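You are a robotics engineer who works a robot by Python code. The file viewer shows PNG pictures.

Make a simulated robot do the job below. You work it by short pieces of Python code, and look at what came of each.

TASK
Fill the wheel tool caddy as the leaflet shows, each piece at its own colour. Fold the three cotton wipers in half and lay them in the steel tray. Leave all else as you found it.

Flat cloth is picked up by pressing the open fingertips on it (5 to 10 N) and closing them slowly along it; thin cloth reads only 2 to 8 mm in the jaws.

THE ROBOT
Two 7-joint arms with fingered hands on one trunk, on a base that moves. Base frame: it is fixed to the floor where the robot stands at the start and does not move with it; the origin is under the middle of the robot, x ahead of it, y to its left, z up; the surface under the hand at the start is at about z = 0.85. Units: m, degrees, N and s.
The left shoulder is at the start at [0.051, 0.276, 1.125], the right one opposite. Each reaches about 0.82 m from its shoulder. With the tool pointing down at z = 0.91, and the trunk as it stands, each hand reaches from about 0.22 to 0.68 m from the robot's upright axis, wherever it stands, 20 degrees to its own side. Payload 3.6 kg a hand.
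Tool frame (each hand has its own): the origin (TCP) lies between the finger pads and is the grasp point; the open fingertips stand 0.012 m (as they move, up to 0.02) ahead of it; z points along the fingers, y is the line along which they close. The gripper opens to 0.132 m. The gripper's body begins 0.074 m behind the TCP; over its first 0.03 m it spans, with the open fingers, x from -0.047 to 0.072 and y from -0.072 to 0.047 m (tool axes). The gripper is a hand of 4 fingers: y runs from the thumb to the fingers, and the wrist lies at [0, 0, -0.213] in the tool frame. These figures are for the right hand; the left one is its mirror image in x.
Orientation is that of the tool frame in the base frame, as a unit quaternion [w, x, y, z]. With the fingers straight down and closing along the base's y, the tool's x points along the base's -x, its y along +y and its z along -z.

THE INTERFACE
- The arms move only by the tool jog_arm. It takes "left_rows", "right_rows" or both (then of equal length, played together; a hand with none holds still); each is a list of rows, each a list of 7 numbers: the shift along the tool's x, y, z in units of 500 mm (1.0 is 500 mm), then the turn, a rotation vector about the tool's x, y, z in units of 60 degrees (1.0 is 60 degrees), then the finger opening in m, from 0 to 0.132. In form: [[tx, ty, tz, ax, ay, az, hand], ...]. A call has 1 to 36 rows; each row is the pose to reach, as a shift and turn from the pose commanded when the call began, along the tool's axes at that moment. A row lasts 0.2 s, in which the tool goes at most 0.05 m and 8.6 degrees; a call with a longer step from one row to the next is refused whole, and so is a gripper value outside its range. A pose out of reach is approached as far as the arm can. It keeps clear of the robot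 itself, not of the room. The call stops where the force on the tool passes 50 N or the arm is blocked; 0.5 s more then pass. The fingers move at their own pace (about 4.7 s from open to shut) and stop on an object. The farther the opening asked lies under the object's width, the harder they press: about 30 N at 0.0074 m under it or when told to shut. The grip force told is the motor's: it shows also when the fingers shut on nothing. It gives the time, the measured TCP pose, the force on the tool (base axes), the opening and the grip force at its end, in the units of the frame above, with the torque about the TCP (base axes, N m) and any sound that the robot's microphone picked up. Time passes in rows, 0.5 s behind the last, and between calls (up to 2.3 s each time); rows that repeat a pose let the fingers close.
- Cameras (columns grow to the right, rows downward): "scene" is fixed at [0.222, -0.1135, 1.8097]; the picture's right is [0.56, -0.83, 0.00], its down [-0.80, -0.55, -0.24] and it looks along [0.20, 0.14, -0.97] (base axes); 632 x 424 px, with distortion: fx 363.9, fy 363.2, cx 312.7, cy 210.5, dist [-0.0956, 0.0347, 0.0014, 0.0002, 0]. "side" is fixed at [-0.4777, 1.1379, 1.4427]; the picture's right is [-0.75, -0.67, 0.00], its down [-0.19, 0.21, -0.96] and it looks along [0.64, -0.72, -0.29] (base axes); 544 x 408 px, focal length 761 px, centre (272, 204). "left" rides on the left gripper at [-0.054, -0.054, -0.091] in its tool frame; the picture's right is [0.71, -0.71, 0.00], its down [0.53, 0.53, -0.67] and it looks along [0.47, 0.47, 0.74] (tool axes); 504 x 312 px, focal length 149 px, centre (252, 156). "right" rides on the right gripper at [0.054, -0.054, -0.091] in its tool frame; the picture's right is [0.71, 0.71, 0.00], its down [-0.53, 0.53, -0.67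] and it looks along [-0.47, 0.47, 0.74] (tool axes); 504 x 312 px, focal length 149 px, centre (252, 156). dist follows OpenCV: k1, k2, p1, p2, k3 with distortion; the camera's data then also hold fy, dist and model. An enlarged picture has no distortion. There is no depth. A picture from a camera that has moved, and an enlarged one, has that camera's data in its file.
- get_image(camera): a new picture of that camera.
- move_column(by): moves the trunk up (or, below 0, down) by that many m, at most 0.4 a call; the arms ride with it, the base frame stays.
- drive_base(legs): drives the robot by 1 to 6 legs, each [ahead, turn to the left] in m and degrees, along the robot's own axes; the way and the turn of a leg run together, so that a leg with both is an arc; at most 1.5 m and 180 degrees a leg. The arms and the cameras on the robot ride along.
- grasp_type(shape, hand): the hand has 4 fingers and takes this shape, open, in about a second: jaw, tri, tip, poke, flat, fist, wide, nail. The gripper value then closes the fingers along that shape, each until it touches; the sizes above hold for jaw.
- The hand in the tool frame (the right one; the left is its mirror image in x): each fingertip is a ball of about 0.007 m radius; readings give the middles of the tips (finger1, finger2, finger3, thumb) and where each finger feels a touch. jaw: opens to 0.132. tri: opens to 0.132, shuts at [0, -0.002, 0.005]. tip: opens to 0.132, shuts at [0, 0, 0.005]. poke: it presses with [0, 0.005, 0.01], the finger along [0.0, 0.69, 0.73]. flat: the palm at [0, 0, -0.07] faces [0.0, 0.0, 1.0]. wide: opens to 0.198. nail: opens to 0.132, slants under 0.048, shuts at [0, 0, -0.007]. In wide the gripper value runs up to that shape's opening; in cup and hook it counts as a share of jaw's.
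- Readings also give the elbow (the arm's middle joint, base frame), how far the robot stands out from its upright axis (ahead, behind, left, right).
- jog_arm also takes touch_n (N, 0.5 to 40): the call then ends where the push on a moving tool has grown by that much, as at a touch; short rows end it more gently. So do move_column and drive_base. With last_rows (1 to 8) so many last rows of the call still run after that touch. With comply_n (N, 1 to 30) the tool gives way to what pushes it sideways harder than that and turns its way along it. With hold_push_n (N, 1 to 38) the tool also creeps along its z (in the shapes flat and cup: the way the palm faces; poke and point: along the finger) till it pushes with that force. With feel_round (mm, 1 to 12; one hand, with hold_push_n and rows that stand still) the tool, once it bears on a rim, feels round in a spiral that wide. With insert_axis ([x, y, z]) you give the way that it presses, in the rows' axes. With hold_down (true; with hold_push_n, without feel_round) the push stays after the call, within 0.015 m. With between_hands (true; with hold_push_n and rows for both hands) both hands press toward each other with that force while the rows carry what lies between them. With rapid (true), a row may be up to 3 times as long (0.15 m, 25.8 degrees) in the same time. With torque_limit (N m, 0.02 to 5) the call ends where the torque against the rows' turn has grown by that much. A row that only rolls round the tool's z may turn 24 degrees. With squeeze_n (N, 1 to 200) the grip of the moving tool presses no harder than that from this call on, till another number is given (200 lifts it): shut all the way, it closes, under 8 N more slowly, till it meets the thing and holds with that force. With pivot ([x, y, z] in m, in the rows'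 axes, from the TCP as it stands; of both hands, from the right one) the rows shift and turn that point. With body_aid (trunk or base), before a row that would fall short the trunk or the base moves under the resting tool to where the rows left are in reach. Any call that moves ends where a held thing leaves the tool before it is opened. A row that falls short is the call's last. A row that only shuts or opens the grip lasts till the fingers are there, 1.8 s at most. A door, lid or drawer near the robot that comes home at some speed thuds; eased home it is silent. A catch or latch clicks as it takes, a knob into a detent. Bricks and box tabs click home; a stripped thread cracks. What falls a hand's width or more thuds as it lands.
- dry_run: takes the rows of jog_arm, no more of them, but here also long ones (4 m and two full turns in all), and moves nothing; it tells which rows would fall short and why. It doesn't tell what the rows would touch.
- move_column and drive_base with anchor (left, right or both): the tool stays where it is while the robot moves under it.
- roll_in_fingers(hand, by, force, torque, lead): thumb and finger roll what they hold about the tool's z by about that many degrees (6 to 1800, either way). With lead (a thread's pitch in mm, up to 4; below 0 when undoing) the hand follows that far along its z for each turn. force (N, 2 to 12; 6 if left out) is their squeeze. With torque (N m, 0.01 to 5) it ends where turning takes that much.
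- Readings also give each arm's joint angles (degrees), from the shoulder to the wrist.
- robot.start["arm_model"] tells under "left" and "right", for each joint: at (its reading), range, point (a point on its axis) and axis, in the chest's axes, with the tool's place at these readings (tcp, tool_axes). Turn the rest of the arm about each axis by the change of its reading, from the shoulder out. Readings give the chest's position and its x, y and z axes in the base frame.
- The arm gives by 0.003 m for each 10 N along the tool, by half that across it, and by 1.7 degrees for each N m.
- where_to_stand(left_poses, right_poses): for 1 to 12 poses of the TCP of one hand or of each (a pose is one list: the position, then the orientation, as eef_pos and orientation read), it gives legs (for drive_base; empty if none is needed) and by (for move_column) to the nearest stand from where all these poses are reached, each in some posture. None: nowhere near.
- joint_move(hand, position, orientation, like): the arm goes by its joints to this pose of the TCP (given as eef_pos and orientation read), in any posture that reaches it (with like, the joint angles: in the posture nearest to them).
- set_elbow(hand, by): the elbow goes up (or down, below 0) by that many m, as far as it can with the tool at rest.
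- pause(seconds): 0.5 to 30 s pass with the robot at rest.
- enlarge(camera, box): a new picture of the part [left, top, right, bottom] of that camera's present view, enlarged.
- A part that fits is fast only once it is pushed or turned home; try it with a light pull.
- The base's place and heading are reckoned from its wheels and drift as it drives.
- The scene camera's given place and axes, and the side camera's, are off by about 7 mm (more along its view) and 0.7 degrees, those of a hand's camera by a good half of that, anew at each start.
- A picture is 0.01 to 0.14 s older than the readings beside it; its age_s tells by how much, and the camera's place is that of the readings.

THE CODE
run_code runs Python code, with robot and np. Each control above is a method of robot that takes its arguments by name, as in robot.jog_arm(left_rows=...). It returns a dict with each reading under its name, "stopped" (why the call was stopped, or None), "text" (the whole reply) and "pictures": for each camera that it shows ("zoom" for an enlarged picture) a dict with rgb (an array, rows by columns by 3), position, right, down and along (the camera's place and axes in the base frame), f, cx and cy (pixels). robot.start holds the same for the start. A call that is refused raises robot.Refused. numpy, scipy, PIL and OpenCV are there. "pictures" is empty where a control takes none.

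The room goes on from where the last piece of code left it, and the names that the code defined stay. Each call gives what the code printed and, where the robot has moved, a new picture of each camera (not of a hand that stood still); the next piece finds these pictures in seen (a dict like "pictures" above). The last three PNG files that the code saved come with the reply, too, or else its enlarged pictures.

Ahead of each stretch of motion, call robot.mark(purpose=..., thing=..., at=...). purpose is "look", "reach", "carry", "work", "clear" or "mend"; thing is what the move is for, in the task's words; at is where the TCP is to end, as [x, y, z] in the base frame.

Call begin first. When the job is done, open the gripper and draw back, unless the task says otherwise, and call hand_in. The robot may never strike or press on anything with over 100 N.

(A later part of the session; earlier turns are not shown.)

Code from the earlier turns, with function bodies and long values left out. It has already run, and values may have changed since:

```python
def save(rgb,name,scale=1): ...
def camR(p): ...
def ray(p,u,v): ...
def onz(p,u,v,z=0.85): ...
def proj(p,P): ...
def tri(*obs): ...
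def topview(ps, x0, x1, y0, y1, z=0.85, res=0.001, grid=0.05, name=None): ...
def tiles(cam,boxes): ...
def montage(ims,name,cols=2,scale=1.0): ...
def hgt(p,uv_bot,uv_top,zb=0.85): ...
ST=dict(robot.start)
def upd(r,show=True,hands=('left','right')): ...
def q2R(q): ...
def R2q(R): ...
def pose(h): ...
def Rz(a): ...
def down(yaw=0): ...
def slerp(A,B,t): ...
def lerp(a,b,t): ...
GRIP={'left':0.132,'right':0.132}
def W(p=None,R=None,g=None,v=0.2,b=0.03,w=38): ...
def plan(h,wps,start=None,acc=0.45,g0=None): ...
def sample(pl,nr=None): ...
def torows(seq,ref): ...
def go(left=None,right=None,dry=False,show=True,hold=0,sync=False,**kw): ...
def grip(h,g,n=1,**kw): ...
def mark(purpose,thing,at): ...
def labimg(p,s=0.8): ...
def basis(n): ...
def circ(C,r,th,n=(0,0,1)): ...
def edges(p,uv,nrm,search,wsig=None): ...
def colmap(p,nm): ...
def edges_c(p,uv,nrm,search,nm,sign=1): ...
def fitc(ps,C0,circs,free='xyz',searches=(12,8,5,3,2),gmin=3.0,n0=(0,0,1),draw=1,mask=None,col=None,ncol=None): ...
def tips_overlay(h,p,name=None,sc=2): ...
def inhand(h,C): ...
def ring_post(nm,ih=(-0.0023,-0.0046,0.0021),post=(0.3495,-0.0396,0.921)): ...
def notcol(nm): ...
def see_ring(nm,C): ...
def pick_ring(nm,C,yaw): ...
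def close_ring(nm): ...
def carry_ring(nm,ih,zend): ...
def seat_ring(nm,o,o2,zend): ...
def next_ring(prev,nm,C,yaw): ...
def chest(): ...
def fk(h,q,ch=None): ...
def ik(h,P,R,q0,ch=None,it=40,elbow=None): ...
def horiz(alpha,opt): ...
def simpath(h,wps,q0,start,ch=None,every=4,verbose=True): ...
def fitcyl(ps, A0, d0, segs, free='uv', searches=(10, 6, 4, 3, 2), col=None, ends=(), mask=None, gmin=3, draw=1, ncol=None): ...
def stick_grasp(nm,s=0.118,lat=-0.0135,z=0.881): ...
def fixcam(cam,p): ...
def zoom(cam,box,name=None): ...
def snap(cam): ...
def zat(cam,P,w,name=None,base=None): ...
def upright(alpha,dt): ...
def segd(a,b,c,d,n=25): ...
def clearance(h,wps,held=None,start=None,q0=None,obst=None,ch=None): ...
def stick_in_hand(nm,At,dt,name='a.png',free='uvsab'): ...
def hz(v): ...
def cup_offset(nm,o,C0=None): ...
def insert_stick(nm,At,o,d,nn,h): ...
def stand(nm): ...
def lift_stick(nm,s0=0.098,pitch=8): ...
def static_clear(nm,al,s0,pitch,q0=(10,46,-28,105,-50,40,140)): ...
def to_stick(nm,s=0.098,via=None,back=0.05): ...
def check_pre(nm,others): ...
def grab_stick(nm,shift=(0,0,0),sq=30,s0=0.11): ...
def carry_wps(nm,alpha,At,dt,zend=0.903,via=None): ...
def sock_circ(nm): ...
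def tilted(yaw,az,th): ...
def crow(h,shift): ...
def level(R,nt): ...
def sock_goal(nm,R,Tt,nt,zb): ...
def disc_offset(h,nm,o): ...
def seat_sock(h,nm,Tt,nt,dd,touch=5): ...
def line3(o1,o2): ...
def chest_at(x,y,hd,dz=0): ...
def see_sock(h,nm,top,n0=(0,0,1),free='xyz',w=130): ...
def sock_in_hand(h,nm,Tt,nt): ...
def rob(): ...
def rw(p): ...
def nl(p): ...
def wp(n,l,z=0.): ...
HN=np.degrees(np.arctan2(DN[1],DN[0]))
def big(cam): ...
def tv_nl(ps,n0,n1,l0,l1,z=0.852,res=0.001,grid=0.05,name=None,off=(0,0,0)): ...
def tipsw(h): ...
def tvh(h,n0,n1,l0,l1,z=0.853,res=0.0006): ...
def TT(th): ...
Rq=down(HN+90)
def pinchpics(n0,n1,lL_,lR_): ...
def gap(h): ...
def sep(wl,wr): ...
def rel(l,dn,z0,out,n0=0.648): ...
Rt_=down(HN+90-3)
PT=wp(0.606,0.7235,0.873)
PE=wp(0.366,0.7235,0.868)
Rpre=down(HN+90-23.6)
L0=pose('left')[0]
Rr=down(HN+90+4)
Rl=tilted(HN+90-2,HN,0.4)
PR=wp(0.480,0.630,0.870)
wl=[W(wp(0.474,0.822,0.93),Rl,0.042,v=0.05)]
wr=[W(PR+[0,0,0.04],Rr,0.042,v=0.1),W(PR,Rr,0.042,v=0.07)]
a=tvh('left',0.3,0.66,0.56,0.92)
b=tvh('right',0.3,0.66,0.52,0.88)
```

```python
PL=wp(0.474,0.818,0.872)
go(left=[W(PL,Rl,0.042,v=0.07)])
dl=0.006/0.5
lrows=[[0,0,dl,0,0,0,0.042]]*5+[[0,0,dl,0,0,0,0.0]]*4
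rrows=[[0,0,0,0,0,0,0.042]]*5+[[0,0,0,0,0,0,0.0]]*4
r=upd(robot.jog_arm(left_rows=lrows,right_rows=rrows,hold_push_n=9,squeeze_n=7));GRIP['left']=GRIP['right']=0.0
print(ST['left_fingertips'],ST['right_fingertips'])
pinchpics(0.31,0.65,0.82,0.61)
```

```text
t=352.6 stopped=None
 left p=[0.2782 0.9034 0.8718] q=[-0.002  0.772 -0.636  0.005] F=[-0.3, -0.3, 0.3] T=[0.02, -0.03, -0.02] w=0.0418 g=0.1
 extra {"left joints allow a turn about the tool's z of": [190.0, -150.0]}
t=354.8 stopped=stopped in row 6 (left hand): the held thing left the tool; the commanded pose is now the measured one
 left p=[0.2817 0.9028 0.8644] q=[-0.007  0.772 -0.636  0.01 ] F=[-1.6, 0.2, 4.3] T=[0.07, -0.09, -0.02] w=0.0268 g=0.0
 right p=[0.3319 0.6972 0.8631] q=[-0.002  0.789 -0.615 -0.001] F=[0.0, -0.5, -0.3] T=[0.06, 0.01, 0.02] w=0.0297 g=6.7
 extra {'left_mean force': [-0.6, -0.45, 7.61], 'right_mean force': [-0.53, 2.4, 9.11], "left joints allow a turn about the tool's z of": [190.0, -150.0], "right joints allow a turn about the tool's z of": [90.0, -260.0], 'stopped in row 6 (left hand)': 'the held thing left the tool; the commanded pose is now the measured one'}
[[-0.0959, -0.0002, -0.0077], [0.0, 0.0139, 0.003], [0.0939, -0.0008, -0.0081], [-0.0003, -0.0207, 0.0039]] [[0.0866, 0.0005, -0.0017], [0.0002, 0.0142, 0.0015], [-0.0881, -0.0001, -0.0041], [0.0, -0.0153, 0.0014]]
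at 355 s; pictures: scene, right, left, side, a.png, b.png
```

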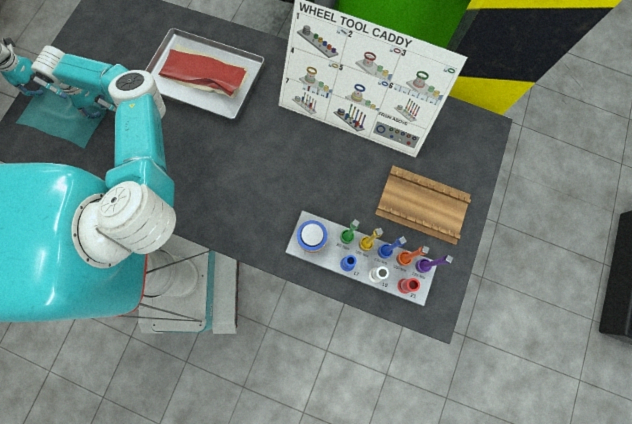

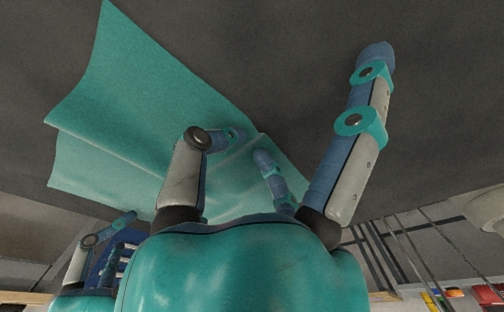

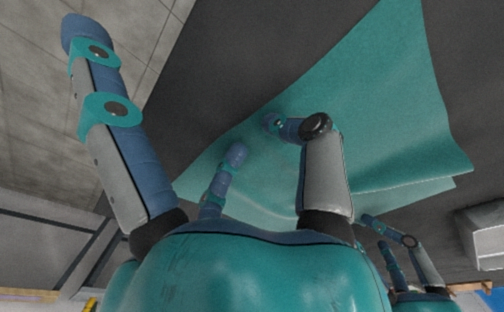

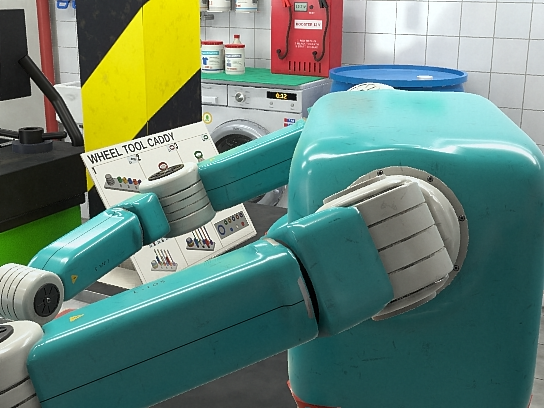

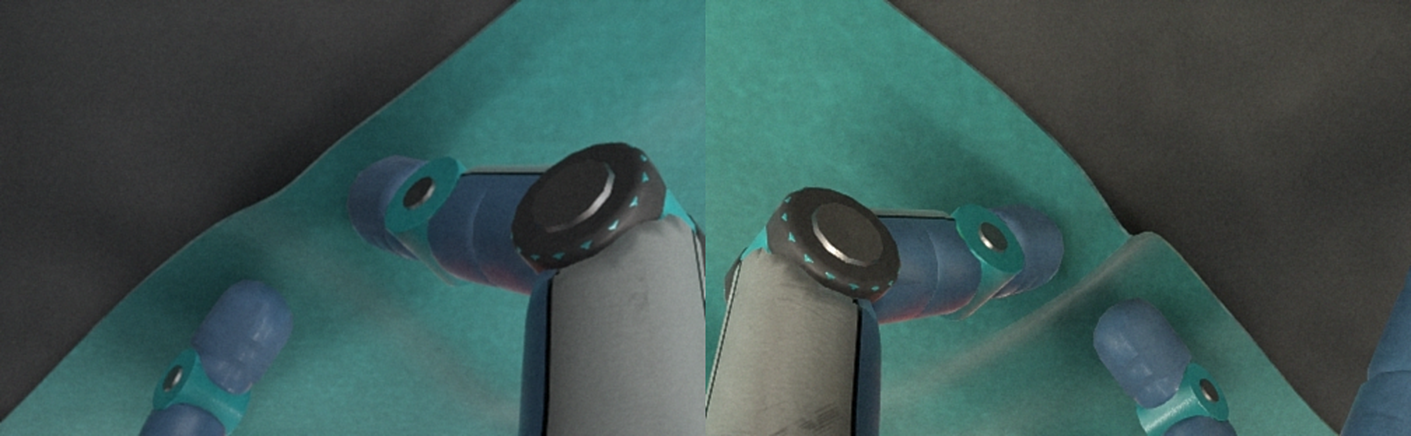

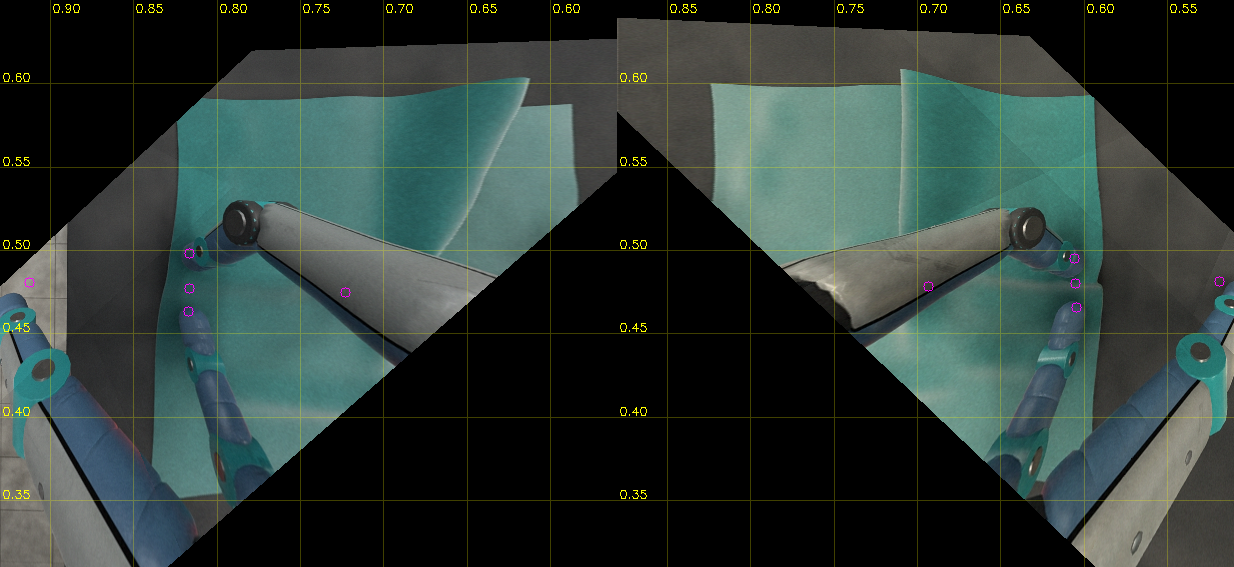

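```python
mark('mend','teal cotton wiper',pose('right')[0])
Rr=down(HN+90+1);Rl=tilted(HN+90-2,HN,1.1)
go(left=[W(wp(0.473,0.816,0.872),Rl,0.042,v=0.02,b=0.001),W(wp(0.472,0.816,0.8725),Rl,0.042,v=0.002)],
   right=[W(wp(0.479,0.606,0.869),Rr,0.04,v=0.02,b=0.001),W(wp(0.478,0.606,0.8695),Rr,0.04,v=0.002)],sync=True,hold=2)
print(ST['left_fingertips'],ST['right_fingertips'])
pinchpics(0.31,0.65,0.82,0.61)
```

```text
t=357.2 stopped=None
 left p=[0.2775 0.902  0.8708] q=[-0.005  0.772 -0.636  0.004] F=[-0.5, -0.2, 0.4] T=[0.01, -0.07, -0.01] w=0.0425 g=0.0
 right p=[0.3309 0.6977 0.869 ] q=[-0.002  0.789 -0.615 -0.001] F=[0.0, -0.1, -0.4] T=[0.01, 0.01, 0.01] w=0.0389 g=0.0
 extra {'left_mean force': [-0.13, -0.21, 0.19], 'right_mean force': [0.11, -0.26, -0.35], "left joints allow a turn about the tool's z of": [190.0, -150.0], "right joints allow a turn about the tool's z of": [90.0, -260.0]}
[[-0.0895, 0.0002, -0.004], [0.0004, 0.0277, 0.0048], [0.0963, -0.0002, -0.0091], [-0.0001, -0.0283, 0.0053]] [[0.0897, 0.0004, -0.0036], [0.0003, 0.027, 0.0061], [-0.0959, 0.0003, -0.0093], [0.0, -0.0269, 0.0057]]
at 357 s; pictures: scene, right, left, side, a.png, b.png
```

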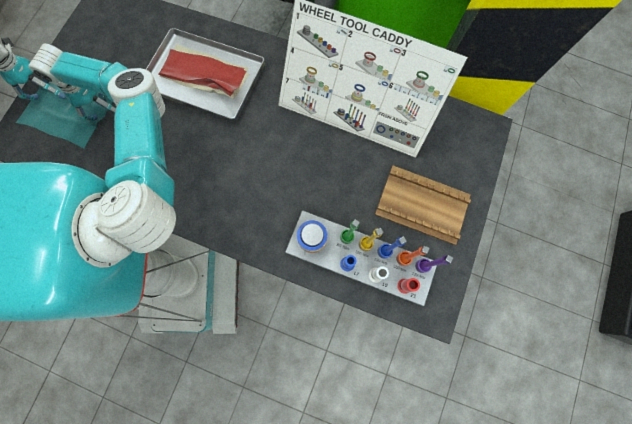

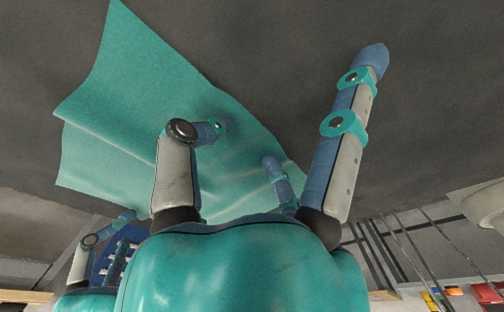

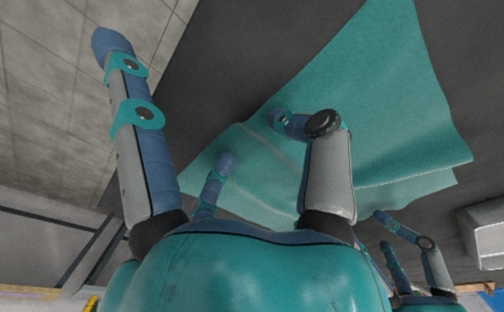

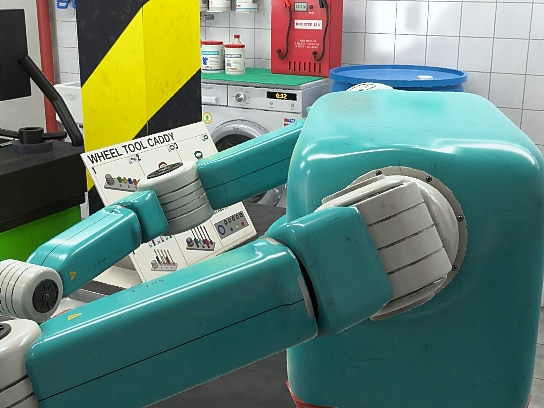

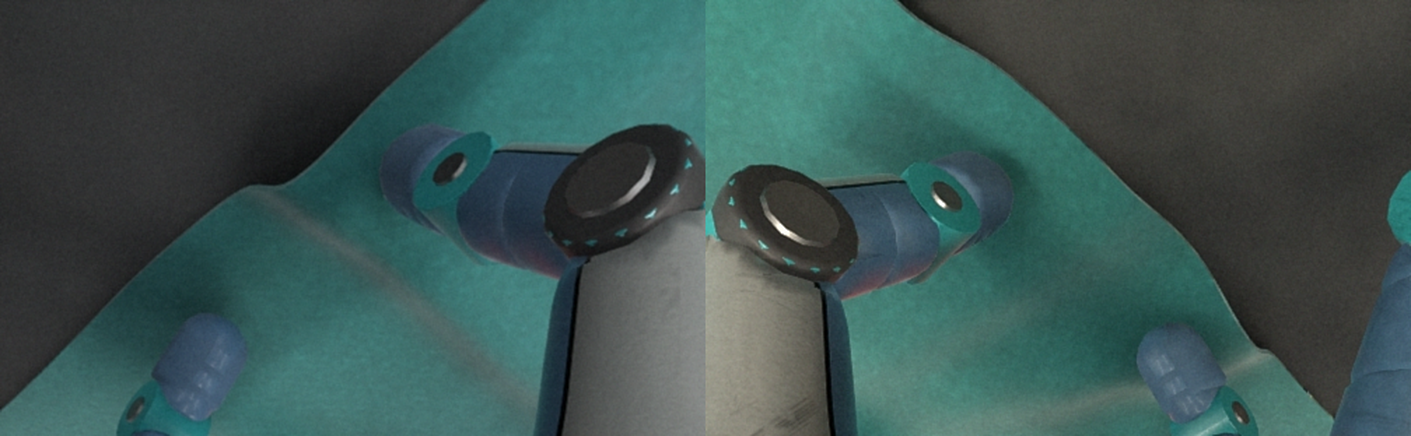

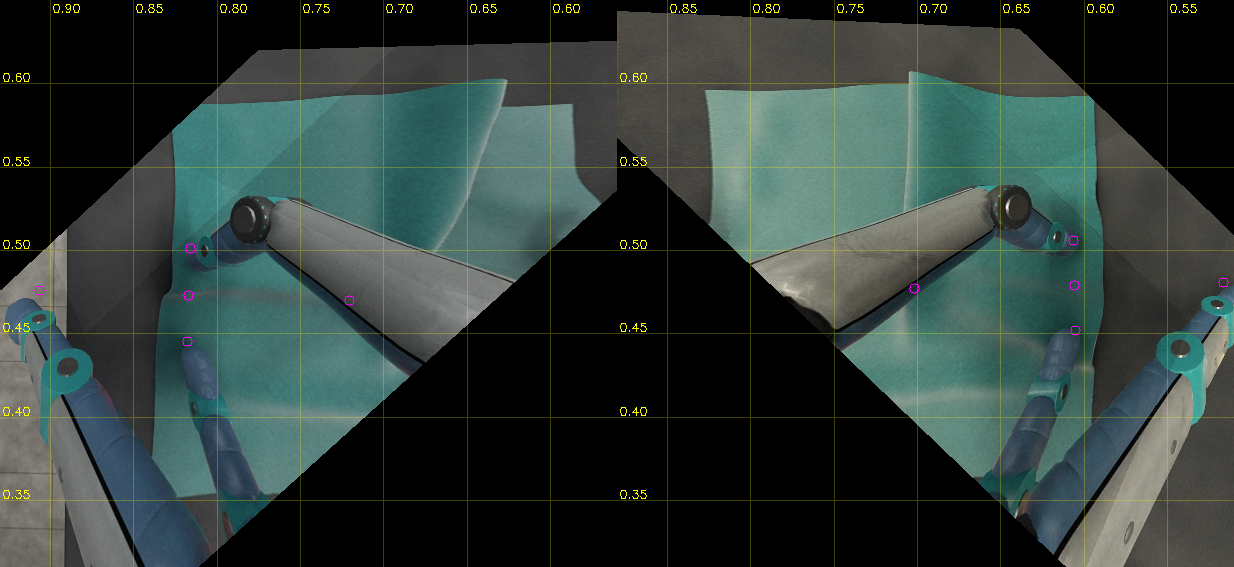

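```python
mark('work','teal cotton wiper',wp(0.478,0.606,0.861))
d0=0.0055/0.5;d1=0.007/0.5
rows=[[0,0,d0,0,0,0,0.04]]*5+[[0,0,d1,0,0,0,0.0]]*6
r=upd(robot.jog_arm(right_rows=rows,hold_push_n=9,squeeze_n=7),True,('right',));GRIP['right']=0.0;print(ST['right_fingertips'])
zoom('right',[190,100,310,175],'c.png')
pinchpics(0.31,0.65,0.82,0.61)
```

```text
t=359.7 stopped=stopped in row 10 (right hand): the held thing left the tool; the commanded pose is now the measured one
 right p=[0.3307 0.6982 0.8627] q=[-0.003  0.789 -0.615  0.   ] F=[1.1, -0.5, 3.4] T=[0.0, -0.02, 0.0] w=0.0211 g=0.0
 extra {'left_mean force': [-0.27, -0.05, 0.16], 'right_mean force': [2.28, -0.84, 7.74], "right joints allow a turn about the tool's z of": [90.0, -260.0], 'stopped in row 10 (right hand)': 'the held thing left the tool; the commanded pose is now the measured one'}
[[0.0927, 0.0002, -0.0071], [-0.0004, 0.0154, 0.0043], [-0.0951, 0.0006, -0.0094], [-0.0002, -0.0158, 0.0052]]
at 360 s; pictures: scene, right, side, c.png, a.png, b.png
```

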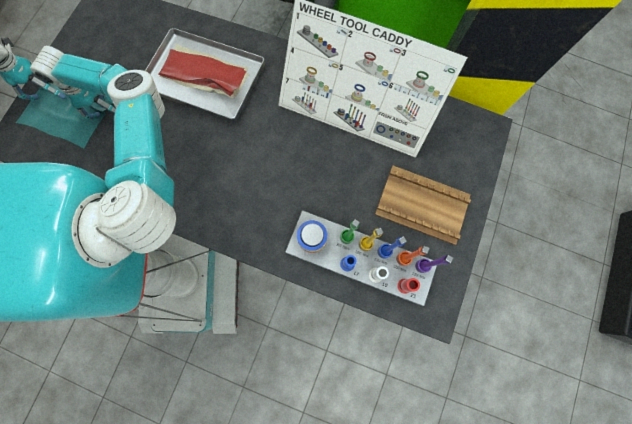

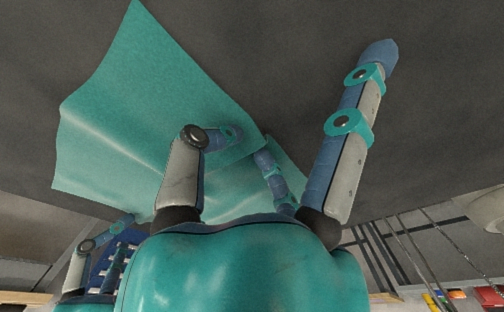

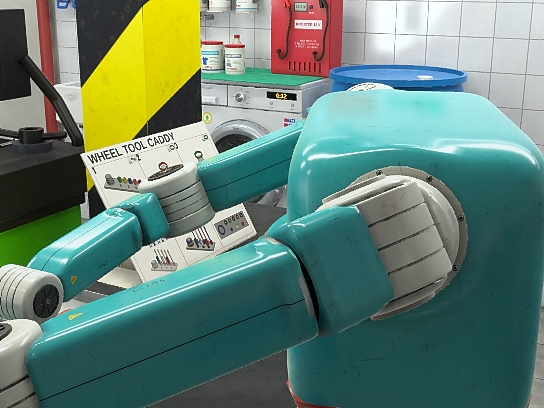

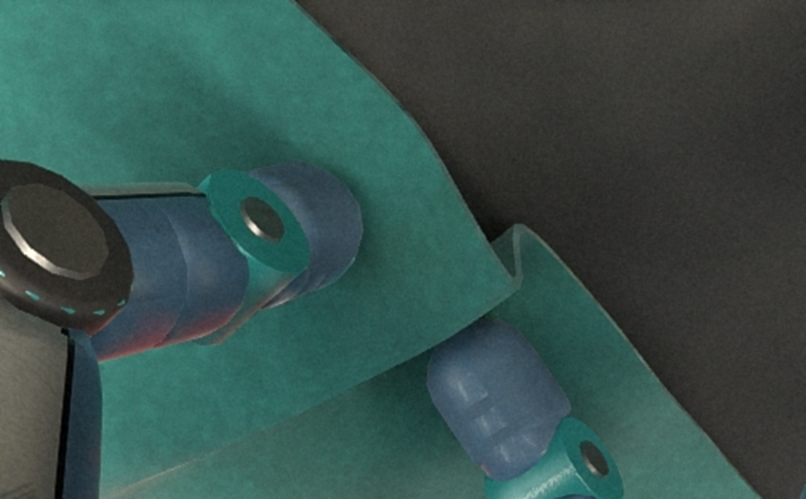

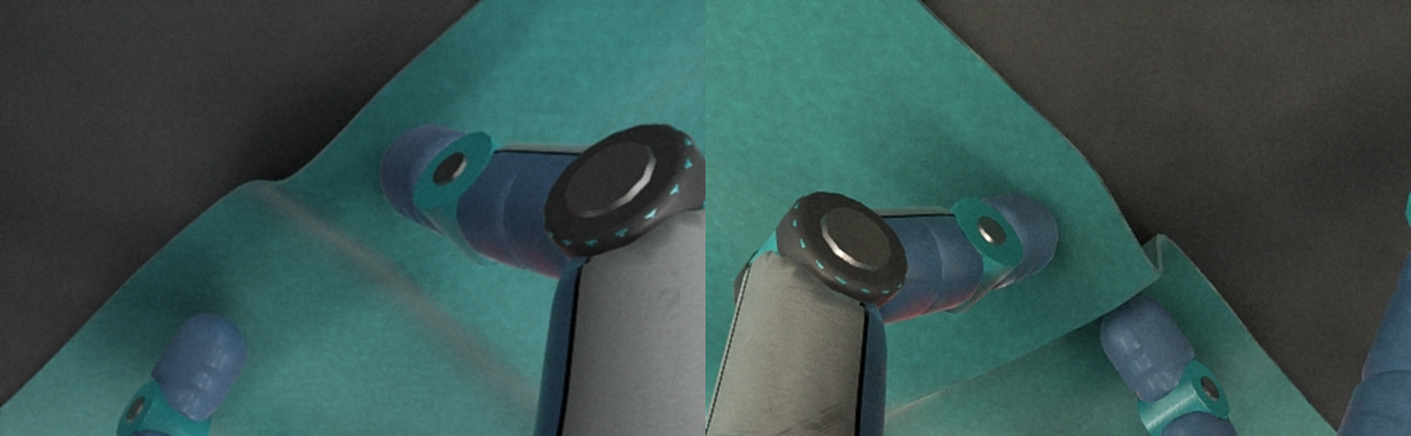

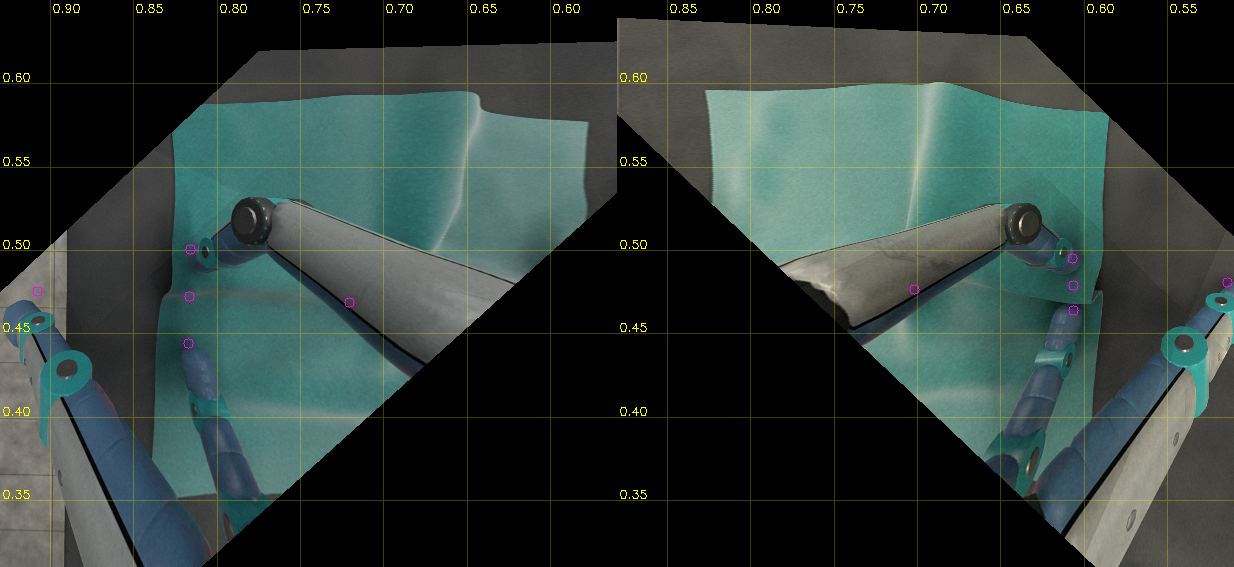

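```python
rows=[[0,0,0.002/0.5,0,0,0,0.0]]*6
r=upd(robot.jog_arm(right_rows=rows,hold_push_n=7),True,('right',));print(ST['right_fingertips'])
zoom('right',[190,100,310,175],'c.png')
pinchpics(0.31,0.65,0.82,0.61)
```

```text
t=361.4 stopped=None
 right p=[0.3324 0.6986 0.8613] q=[-0.004  0.788 -0.616  0.001] F=[1.7, -1.1, 7.9] T=[0.0, -0.02, 0.0] w=0.0092 g=6.5
 extra {'left_mean force': [-0.18, -0.21, 0.22], 'right_mean force': [0.92, -0.78, 5.74], "right joints allow a turn about the tool's z of": [90.0, -260.0]}
[[0.0839, -0.0004, 0.0002], [-0.0002, 0.0064, 0.0031], [-0.0788, 0.0008, 0.0019], [0.0006, -0.0073, 0.0026]]
at 362 s; pictures: scene, right, side, c.png, a.png, b.png
```

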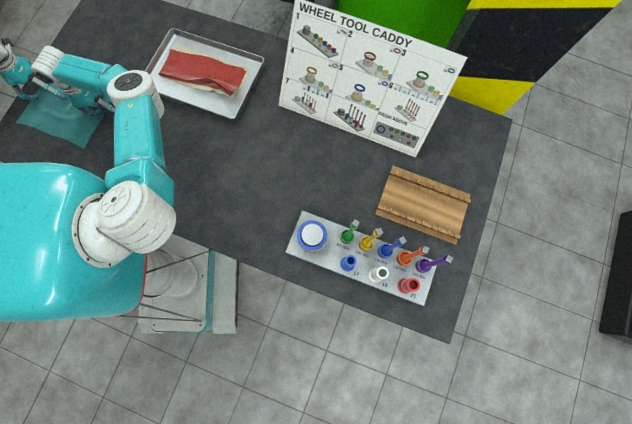

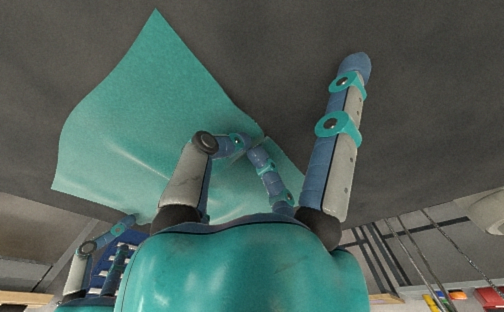

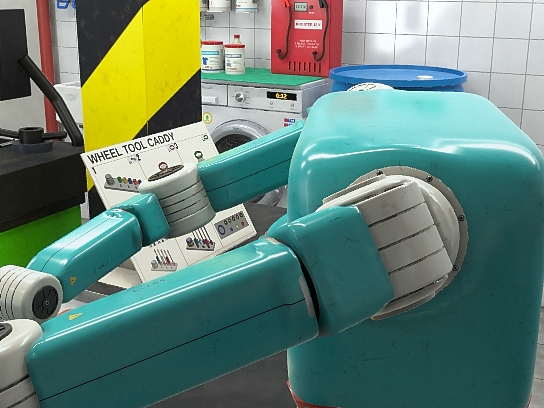

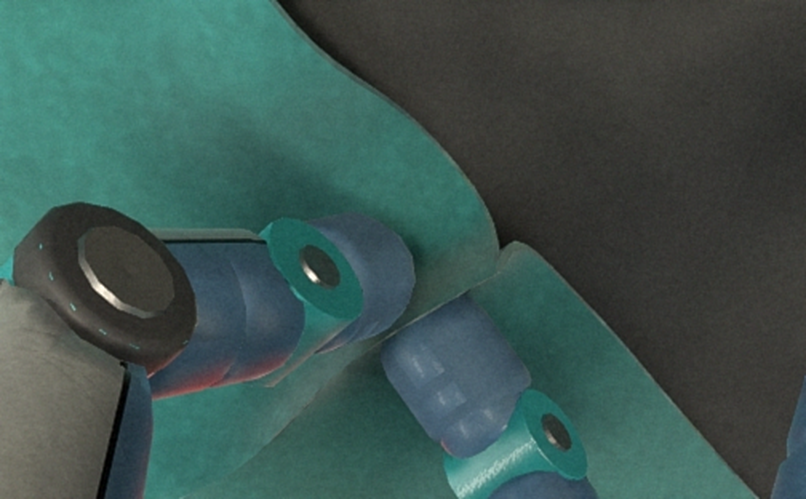

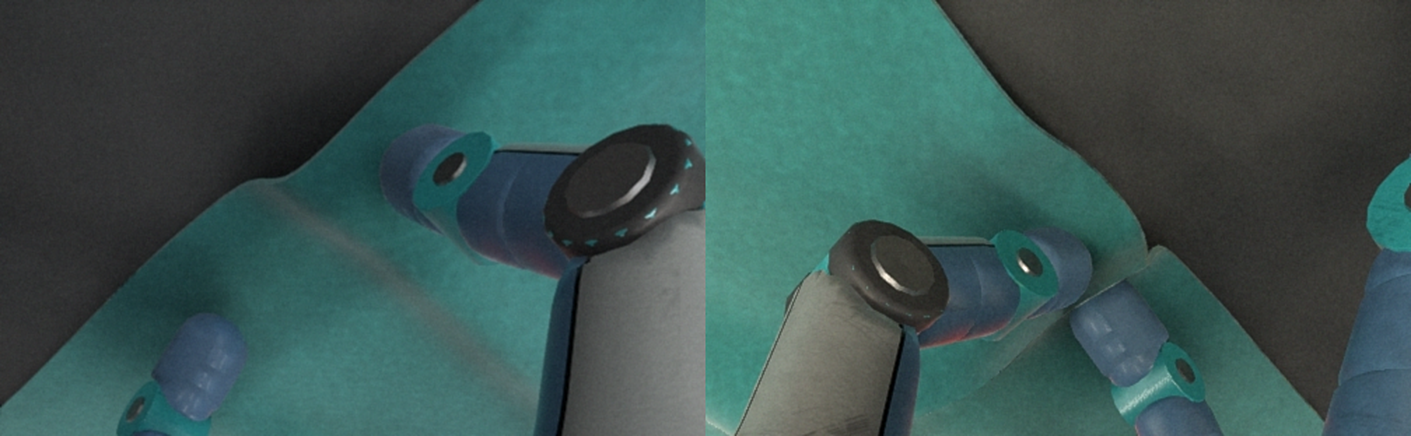

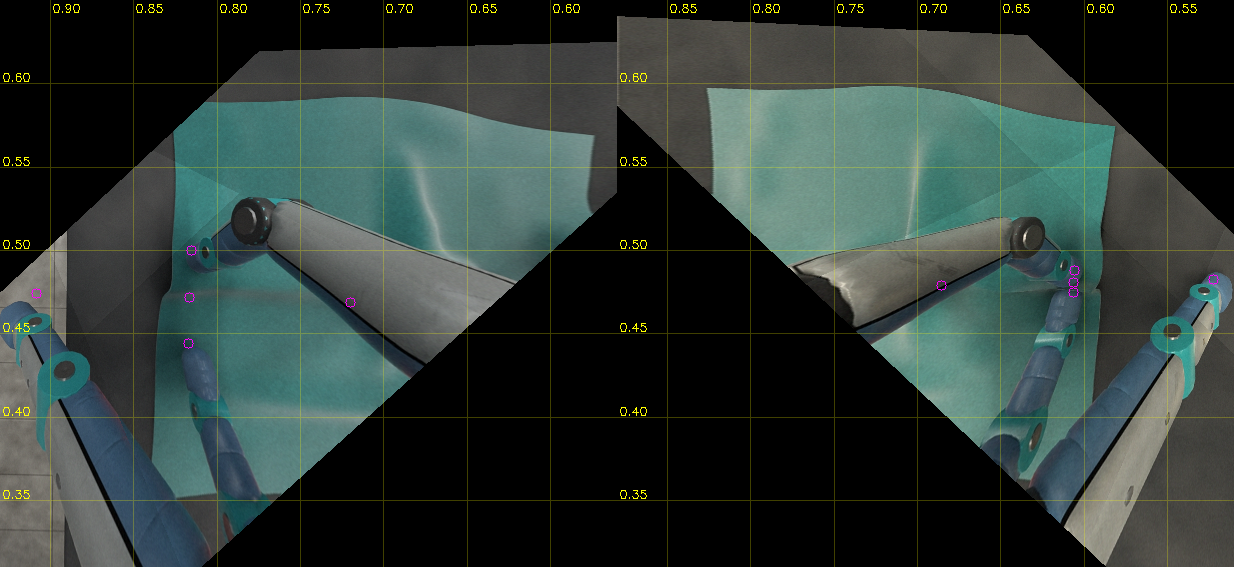

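```python
R0=pose('right')[0]
go(right=[W([R0[0]-0.001,R0[1],0.878],Rr,0.0,v=0.025)],left=[W(wp(0.4695,0.816,0.871),Rl,0.042,v=0.004)],sync=True)
print(ST['right_fingertips'])
mark('work','teal cotton wiper',wp(0.47,0.816,0.863))
d0=0.0055/0.5;d1=0.0075/0.5
rows=[[0,0,d0,0,0,0,0.042]]*6+[[0,0,d1,0,0,0,0.0]]*6
r=upd(robot.jog_arm(left_rows=rows,hold_push_n=10,squeeze_n=7),True,('left','right'));GRIP['left']=0.0;print(ST['left_fingertips'])
zoom('left',[195,100,315,175],'c.png')
pinchpics(0.31,0.65,0.82,0.61)
```

```text
t=363.0 stopped=None
 left p=[0.275  0.9012 0.8704] q=[-0.01   0.772 -0.636  0.006] F=[0.0, -0.5, 0.1] T=[0.06, 0.0, -0.02] w=0.0425 g=0.1
 right p=[0.3305 0.6984 0.8747] q=[ 0.001  0.789 -0.615 -0.001] F=[-0.2, 0.0, -0.4] T=[0.0, -0.02, 0.01] w=0.0086 g=7.0
 extra {"left joints allow a turn about the tool's z of": [190.0, -150.0], "right joints allow a turn about the tool's z of": [90.0, -260.0]}
[[0.0846, 0.0004, -0.0008], [-0.0002, 0.0064, 0.0031], [-0.0749, 0.0005, 0.0035], [0.0006, -0.0073, 0.0026]]
t=366.0 stopped=None
 left p=[0.2786 0.9021 0.8625] q=[-0.015  0.772 -0.636  0.01 ] F=[3.5, 1.1, 11.0] T=[0.06, -0.28, -0.04] w=0.0281 g=6.6
 right p=[0.331  0.6977 0.8752] q=[ 0.     0.789 -0.615 -0.001] F=[0.2, -0.4, -0.4] T=[0.04, 0.04, 0.01] w=0.0086 g=6.8
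 extra {'left_mean force': [1.27, 0.97, 9.58], 'right_mean force': [0.13, -0.09, -0.43], "left joints allow a turn about the tool's z of": [190.0, -150.0]}
[[-0.0749, 0.0004, 0.004], [-0.0002, 0.0115, 0.0012], [0.0806, 0.0003, 0.0028], [0.0002, -0.0143, 0.0018]]
at 366 s; pictures: scene, right, left, side, c.png, a.png, b.png
```

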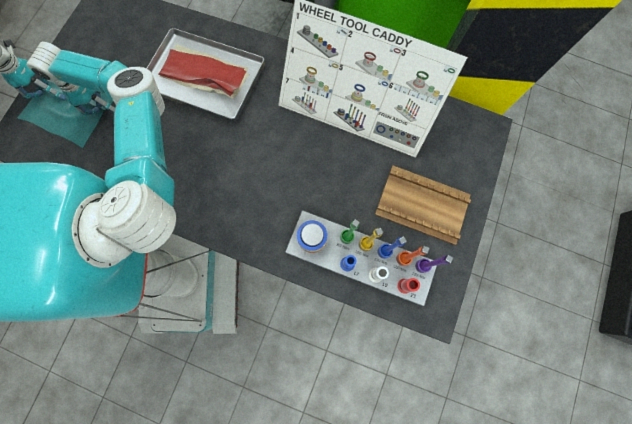

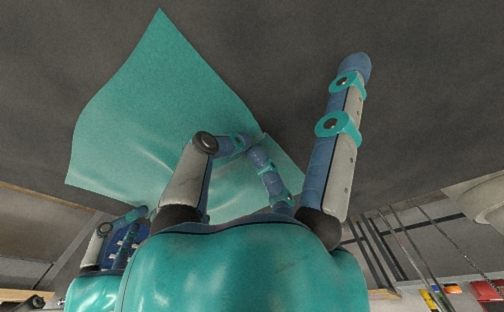

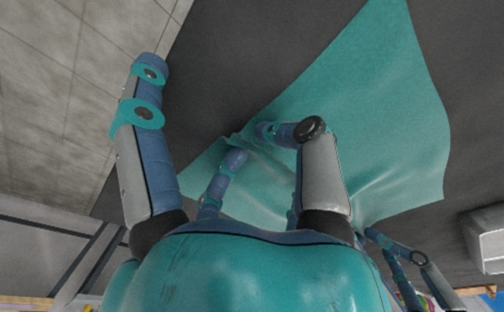

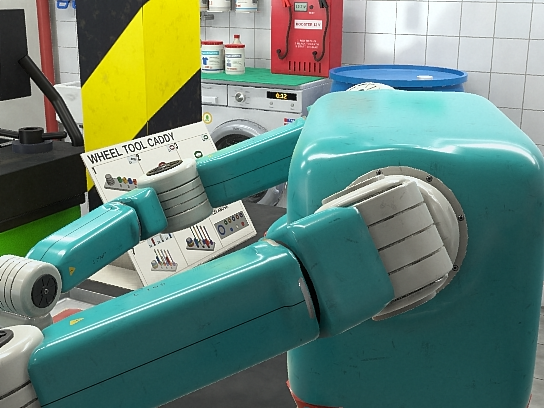

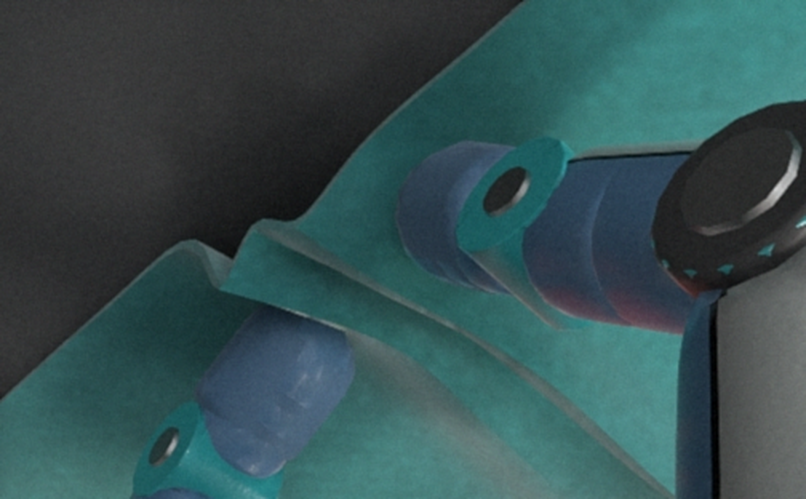

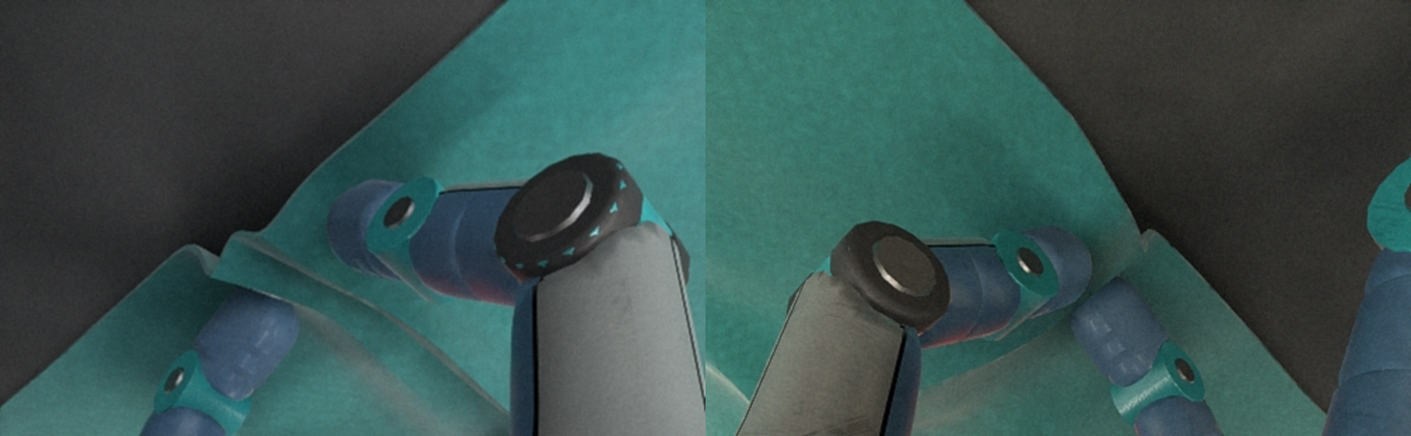

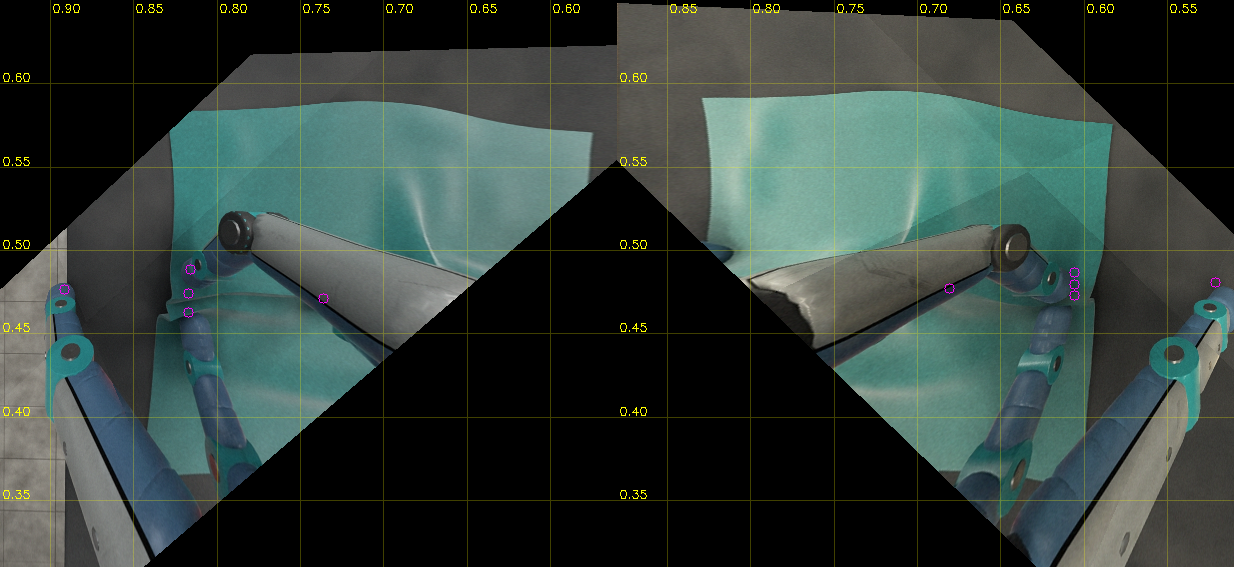

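```python
r=upd(robot.jog_arm(left_rows=[[0,0,0,0,0,0,0.0]]*6,hold_push_n=4),True,('left',));print(ST['left_fingertips'])
zoom('left',[195,100,315,175],'c.png')
pinchpics(0.31,0.65,0.82,0.61)
```

```text
t=367.4 stopped=None
 left p=[0.2762 0.901  0.8629] q=[-0.012  0.772 -0.635  0.008] F=[2.4, 0.3, 4.3] T=[-0.03, -0.08, -0.01] w=0.0173 g=6.7
 extra {'left_mean force': [2.71, 0.68, 5.46], 'right_mean force': [0.11, -0.12, -0.44], "left joints allow a turn about the tool's z of": [190.0, -150.0]}
[[-0.0749, 0.0004, 0.004], [0.0001, 0.007, 0.0012], [0.0796, 0.0001, 0.0026], [-0.0007, -0.0096, 0.0025]]
at 367 s; pictures: scene, left, side, c.png, a.png, b.png
```

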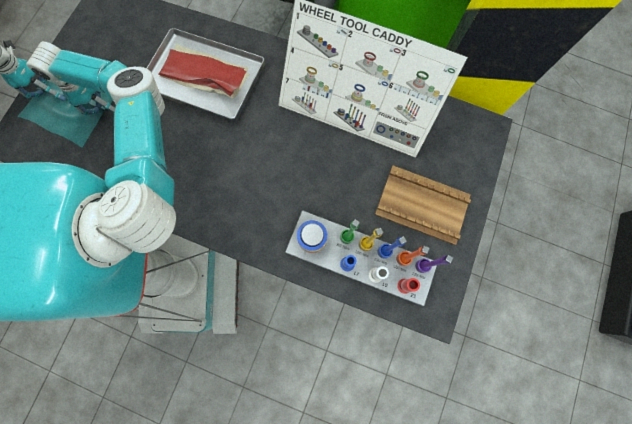

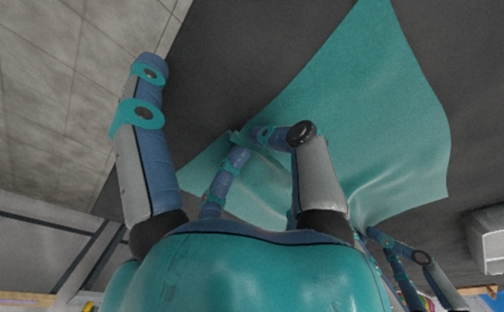

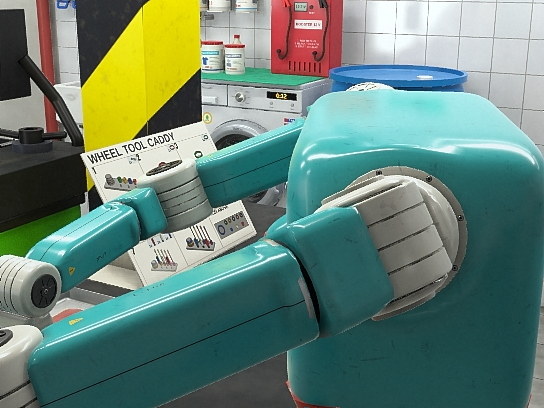

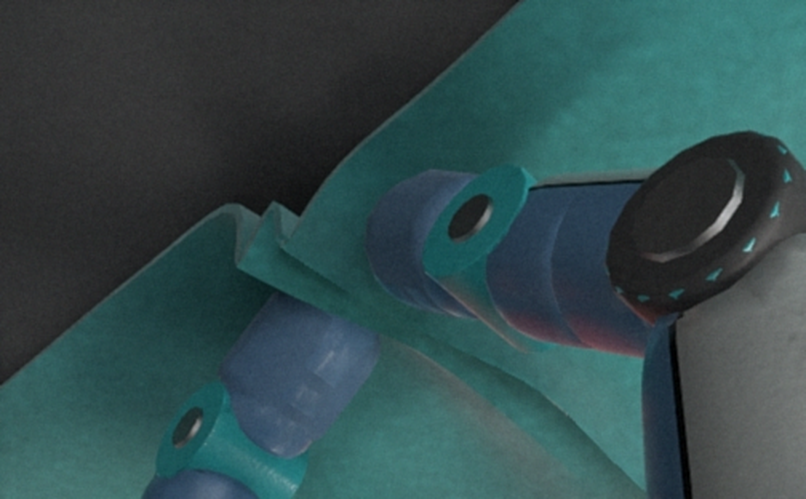

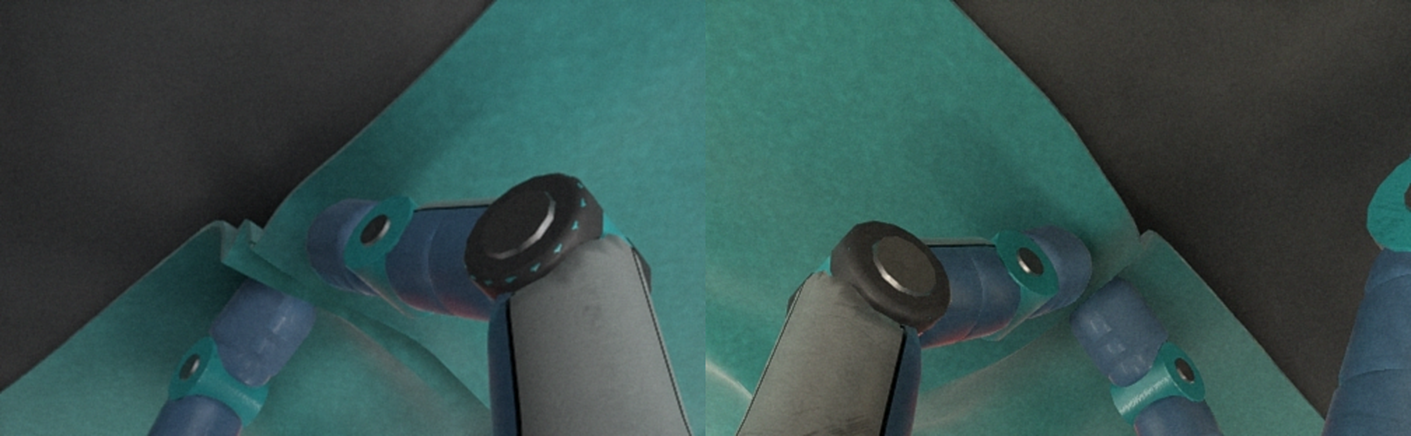

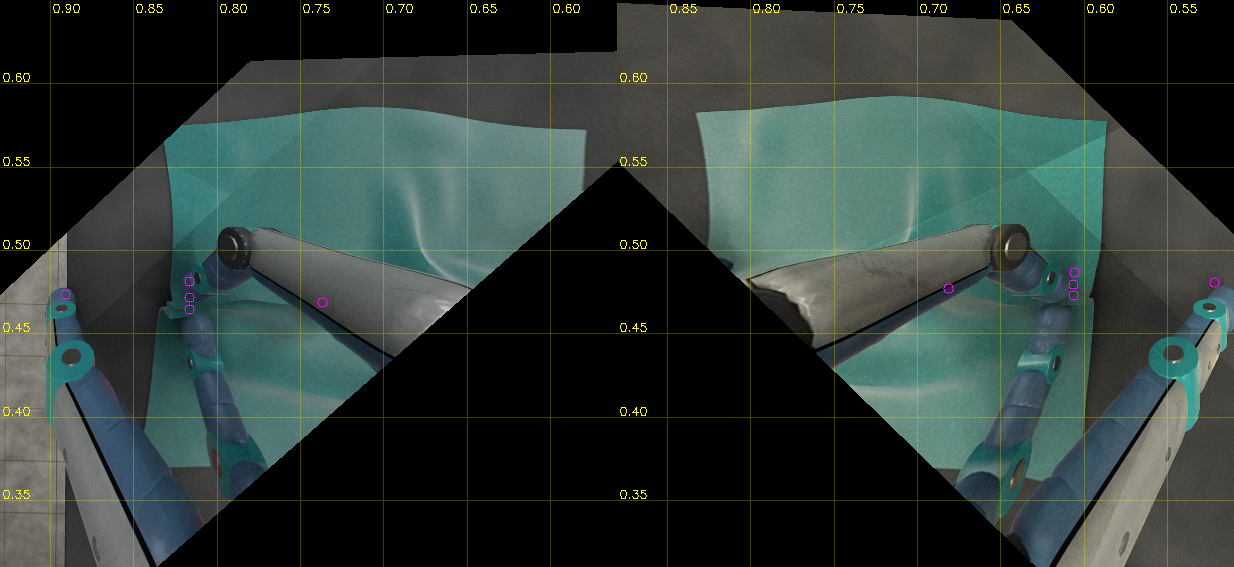

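```python
mark('work','teal cotton wiper',wp(0.465,0.815,1.025))
L0=pose('left')[0];R0=pose('right')[0]
go(left=[W([L0[0],L0[1],0.885],Rl,0.0,v=0.02,b=0.005),W(wp(0.472,0.817,0.985),Rq,0.0,v=0.07),W(wp(0.465,0.815,1.028),Rq,0.0,v=0.08)],
   right=[W([R0[0],R0[1],0.884],Rr,0.0,v=0.008,b=0.003),W(wp(0.479,0.606,0.982),Rq,0.0,v=0.069),W(wp(0.472,0.604,1.026),Rq,0.0,v=0.08)],sync=True)
print(ST['left_fingertips'],ST['right_fingertips'])
z1=zoom('left',[190,70,330,170]);z2=zoom('right',[174,70,314,170]);montage([z1['rgb'],z2['rgb']],'a.png',2,1.4)
```

```text
t=371.2 stopped=None
 left p=[0.2703 0.8989 1.0251] q=[ 0.003  0.781 -0.625 -0.003] F=[-0.4, -0.2, -0.1] T=[0.01, -0.06, -0.02] w=0.0094 g=6.5
 right p=[0.3236 0.6945 1.0259] q=[ 0.     0.783 -0.623 -0.003] F=[0.2, -0.1, -0.4] T=[0.01, 0.04, 0.01] w=0.0085 g=7.0
 extra {"left joints allow a turn about the tool's z of": [190.0, -140.0], "right joints allow a turn about the tool's z of": [80.0, -260.0]}
[[-0.0749, 0.0004, 0.004], [0.0003, 0.0049, 0.0018], [0.0796, 0.0001, 0.0026], [-0.0004, -0.0077, 0.0038]] [[0.0846, 0.0004, -0.0008], [-0.0002, 0.0064, 0.0031], [-0.0749, 0.0005, 0.0035], [0.0006, -0.0073, 0.0026]]
at 371 s; pictures: scene, right, left, side, a.png
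```

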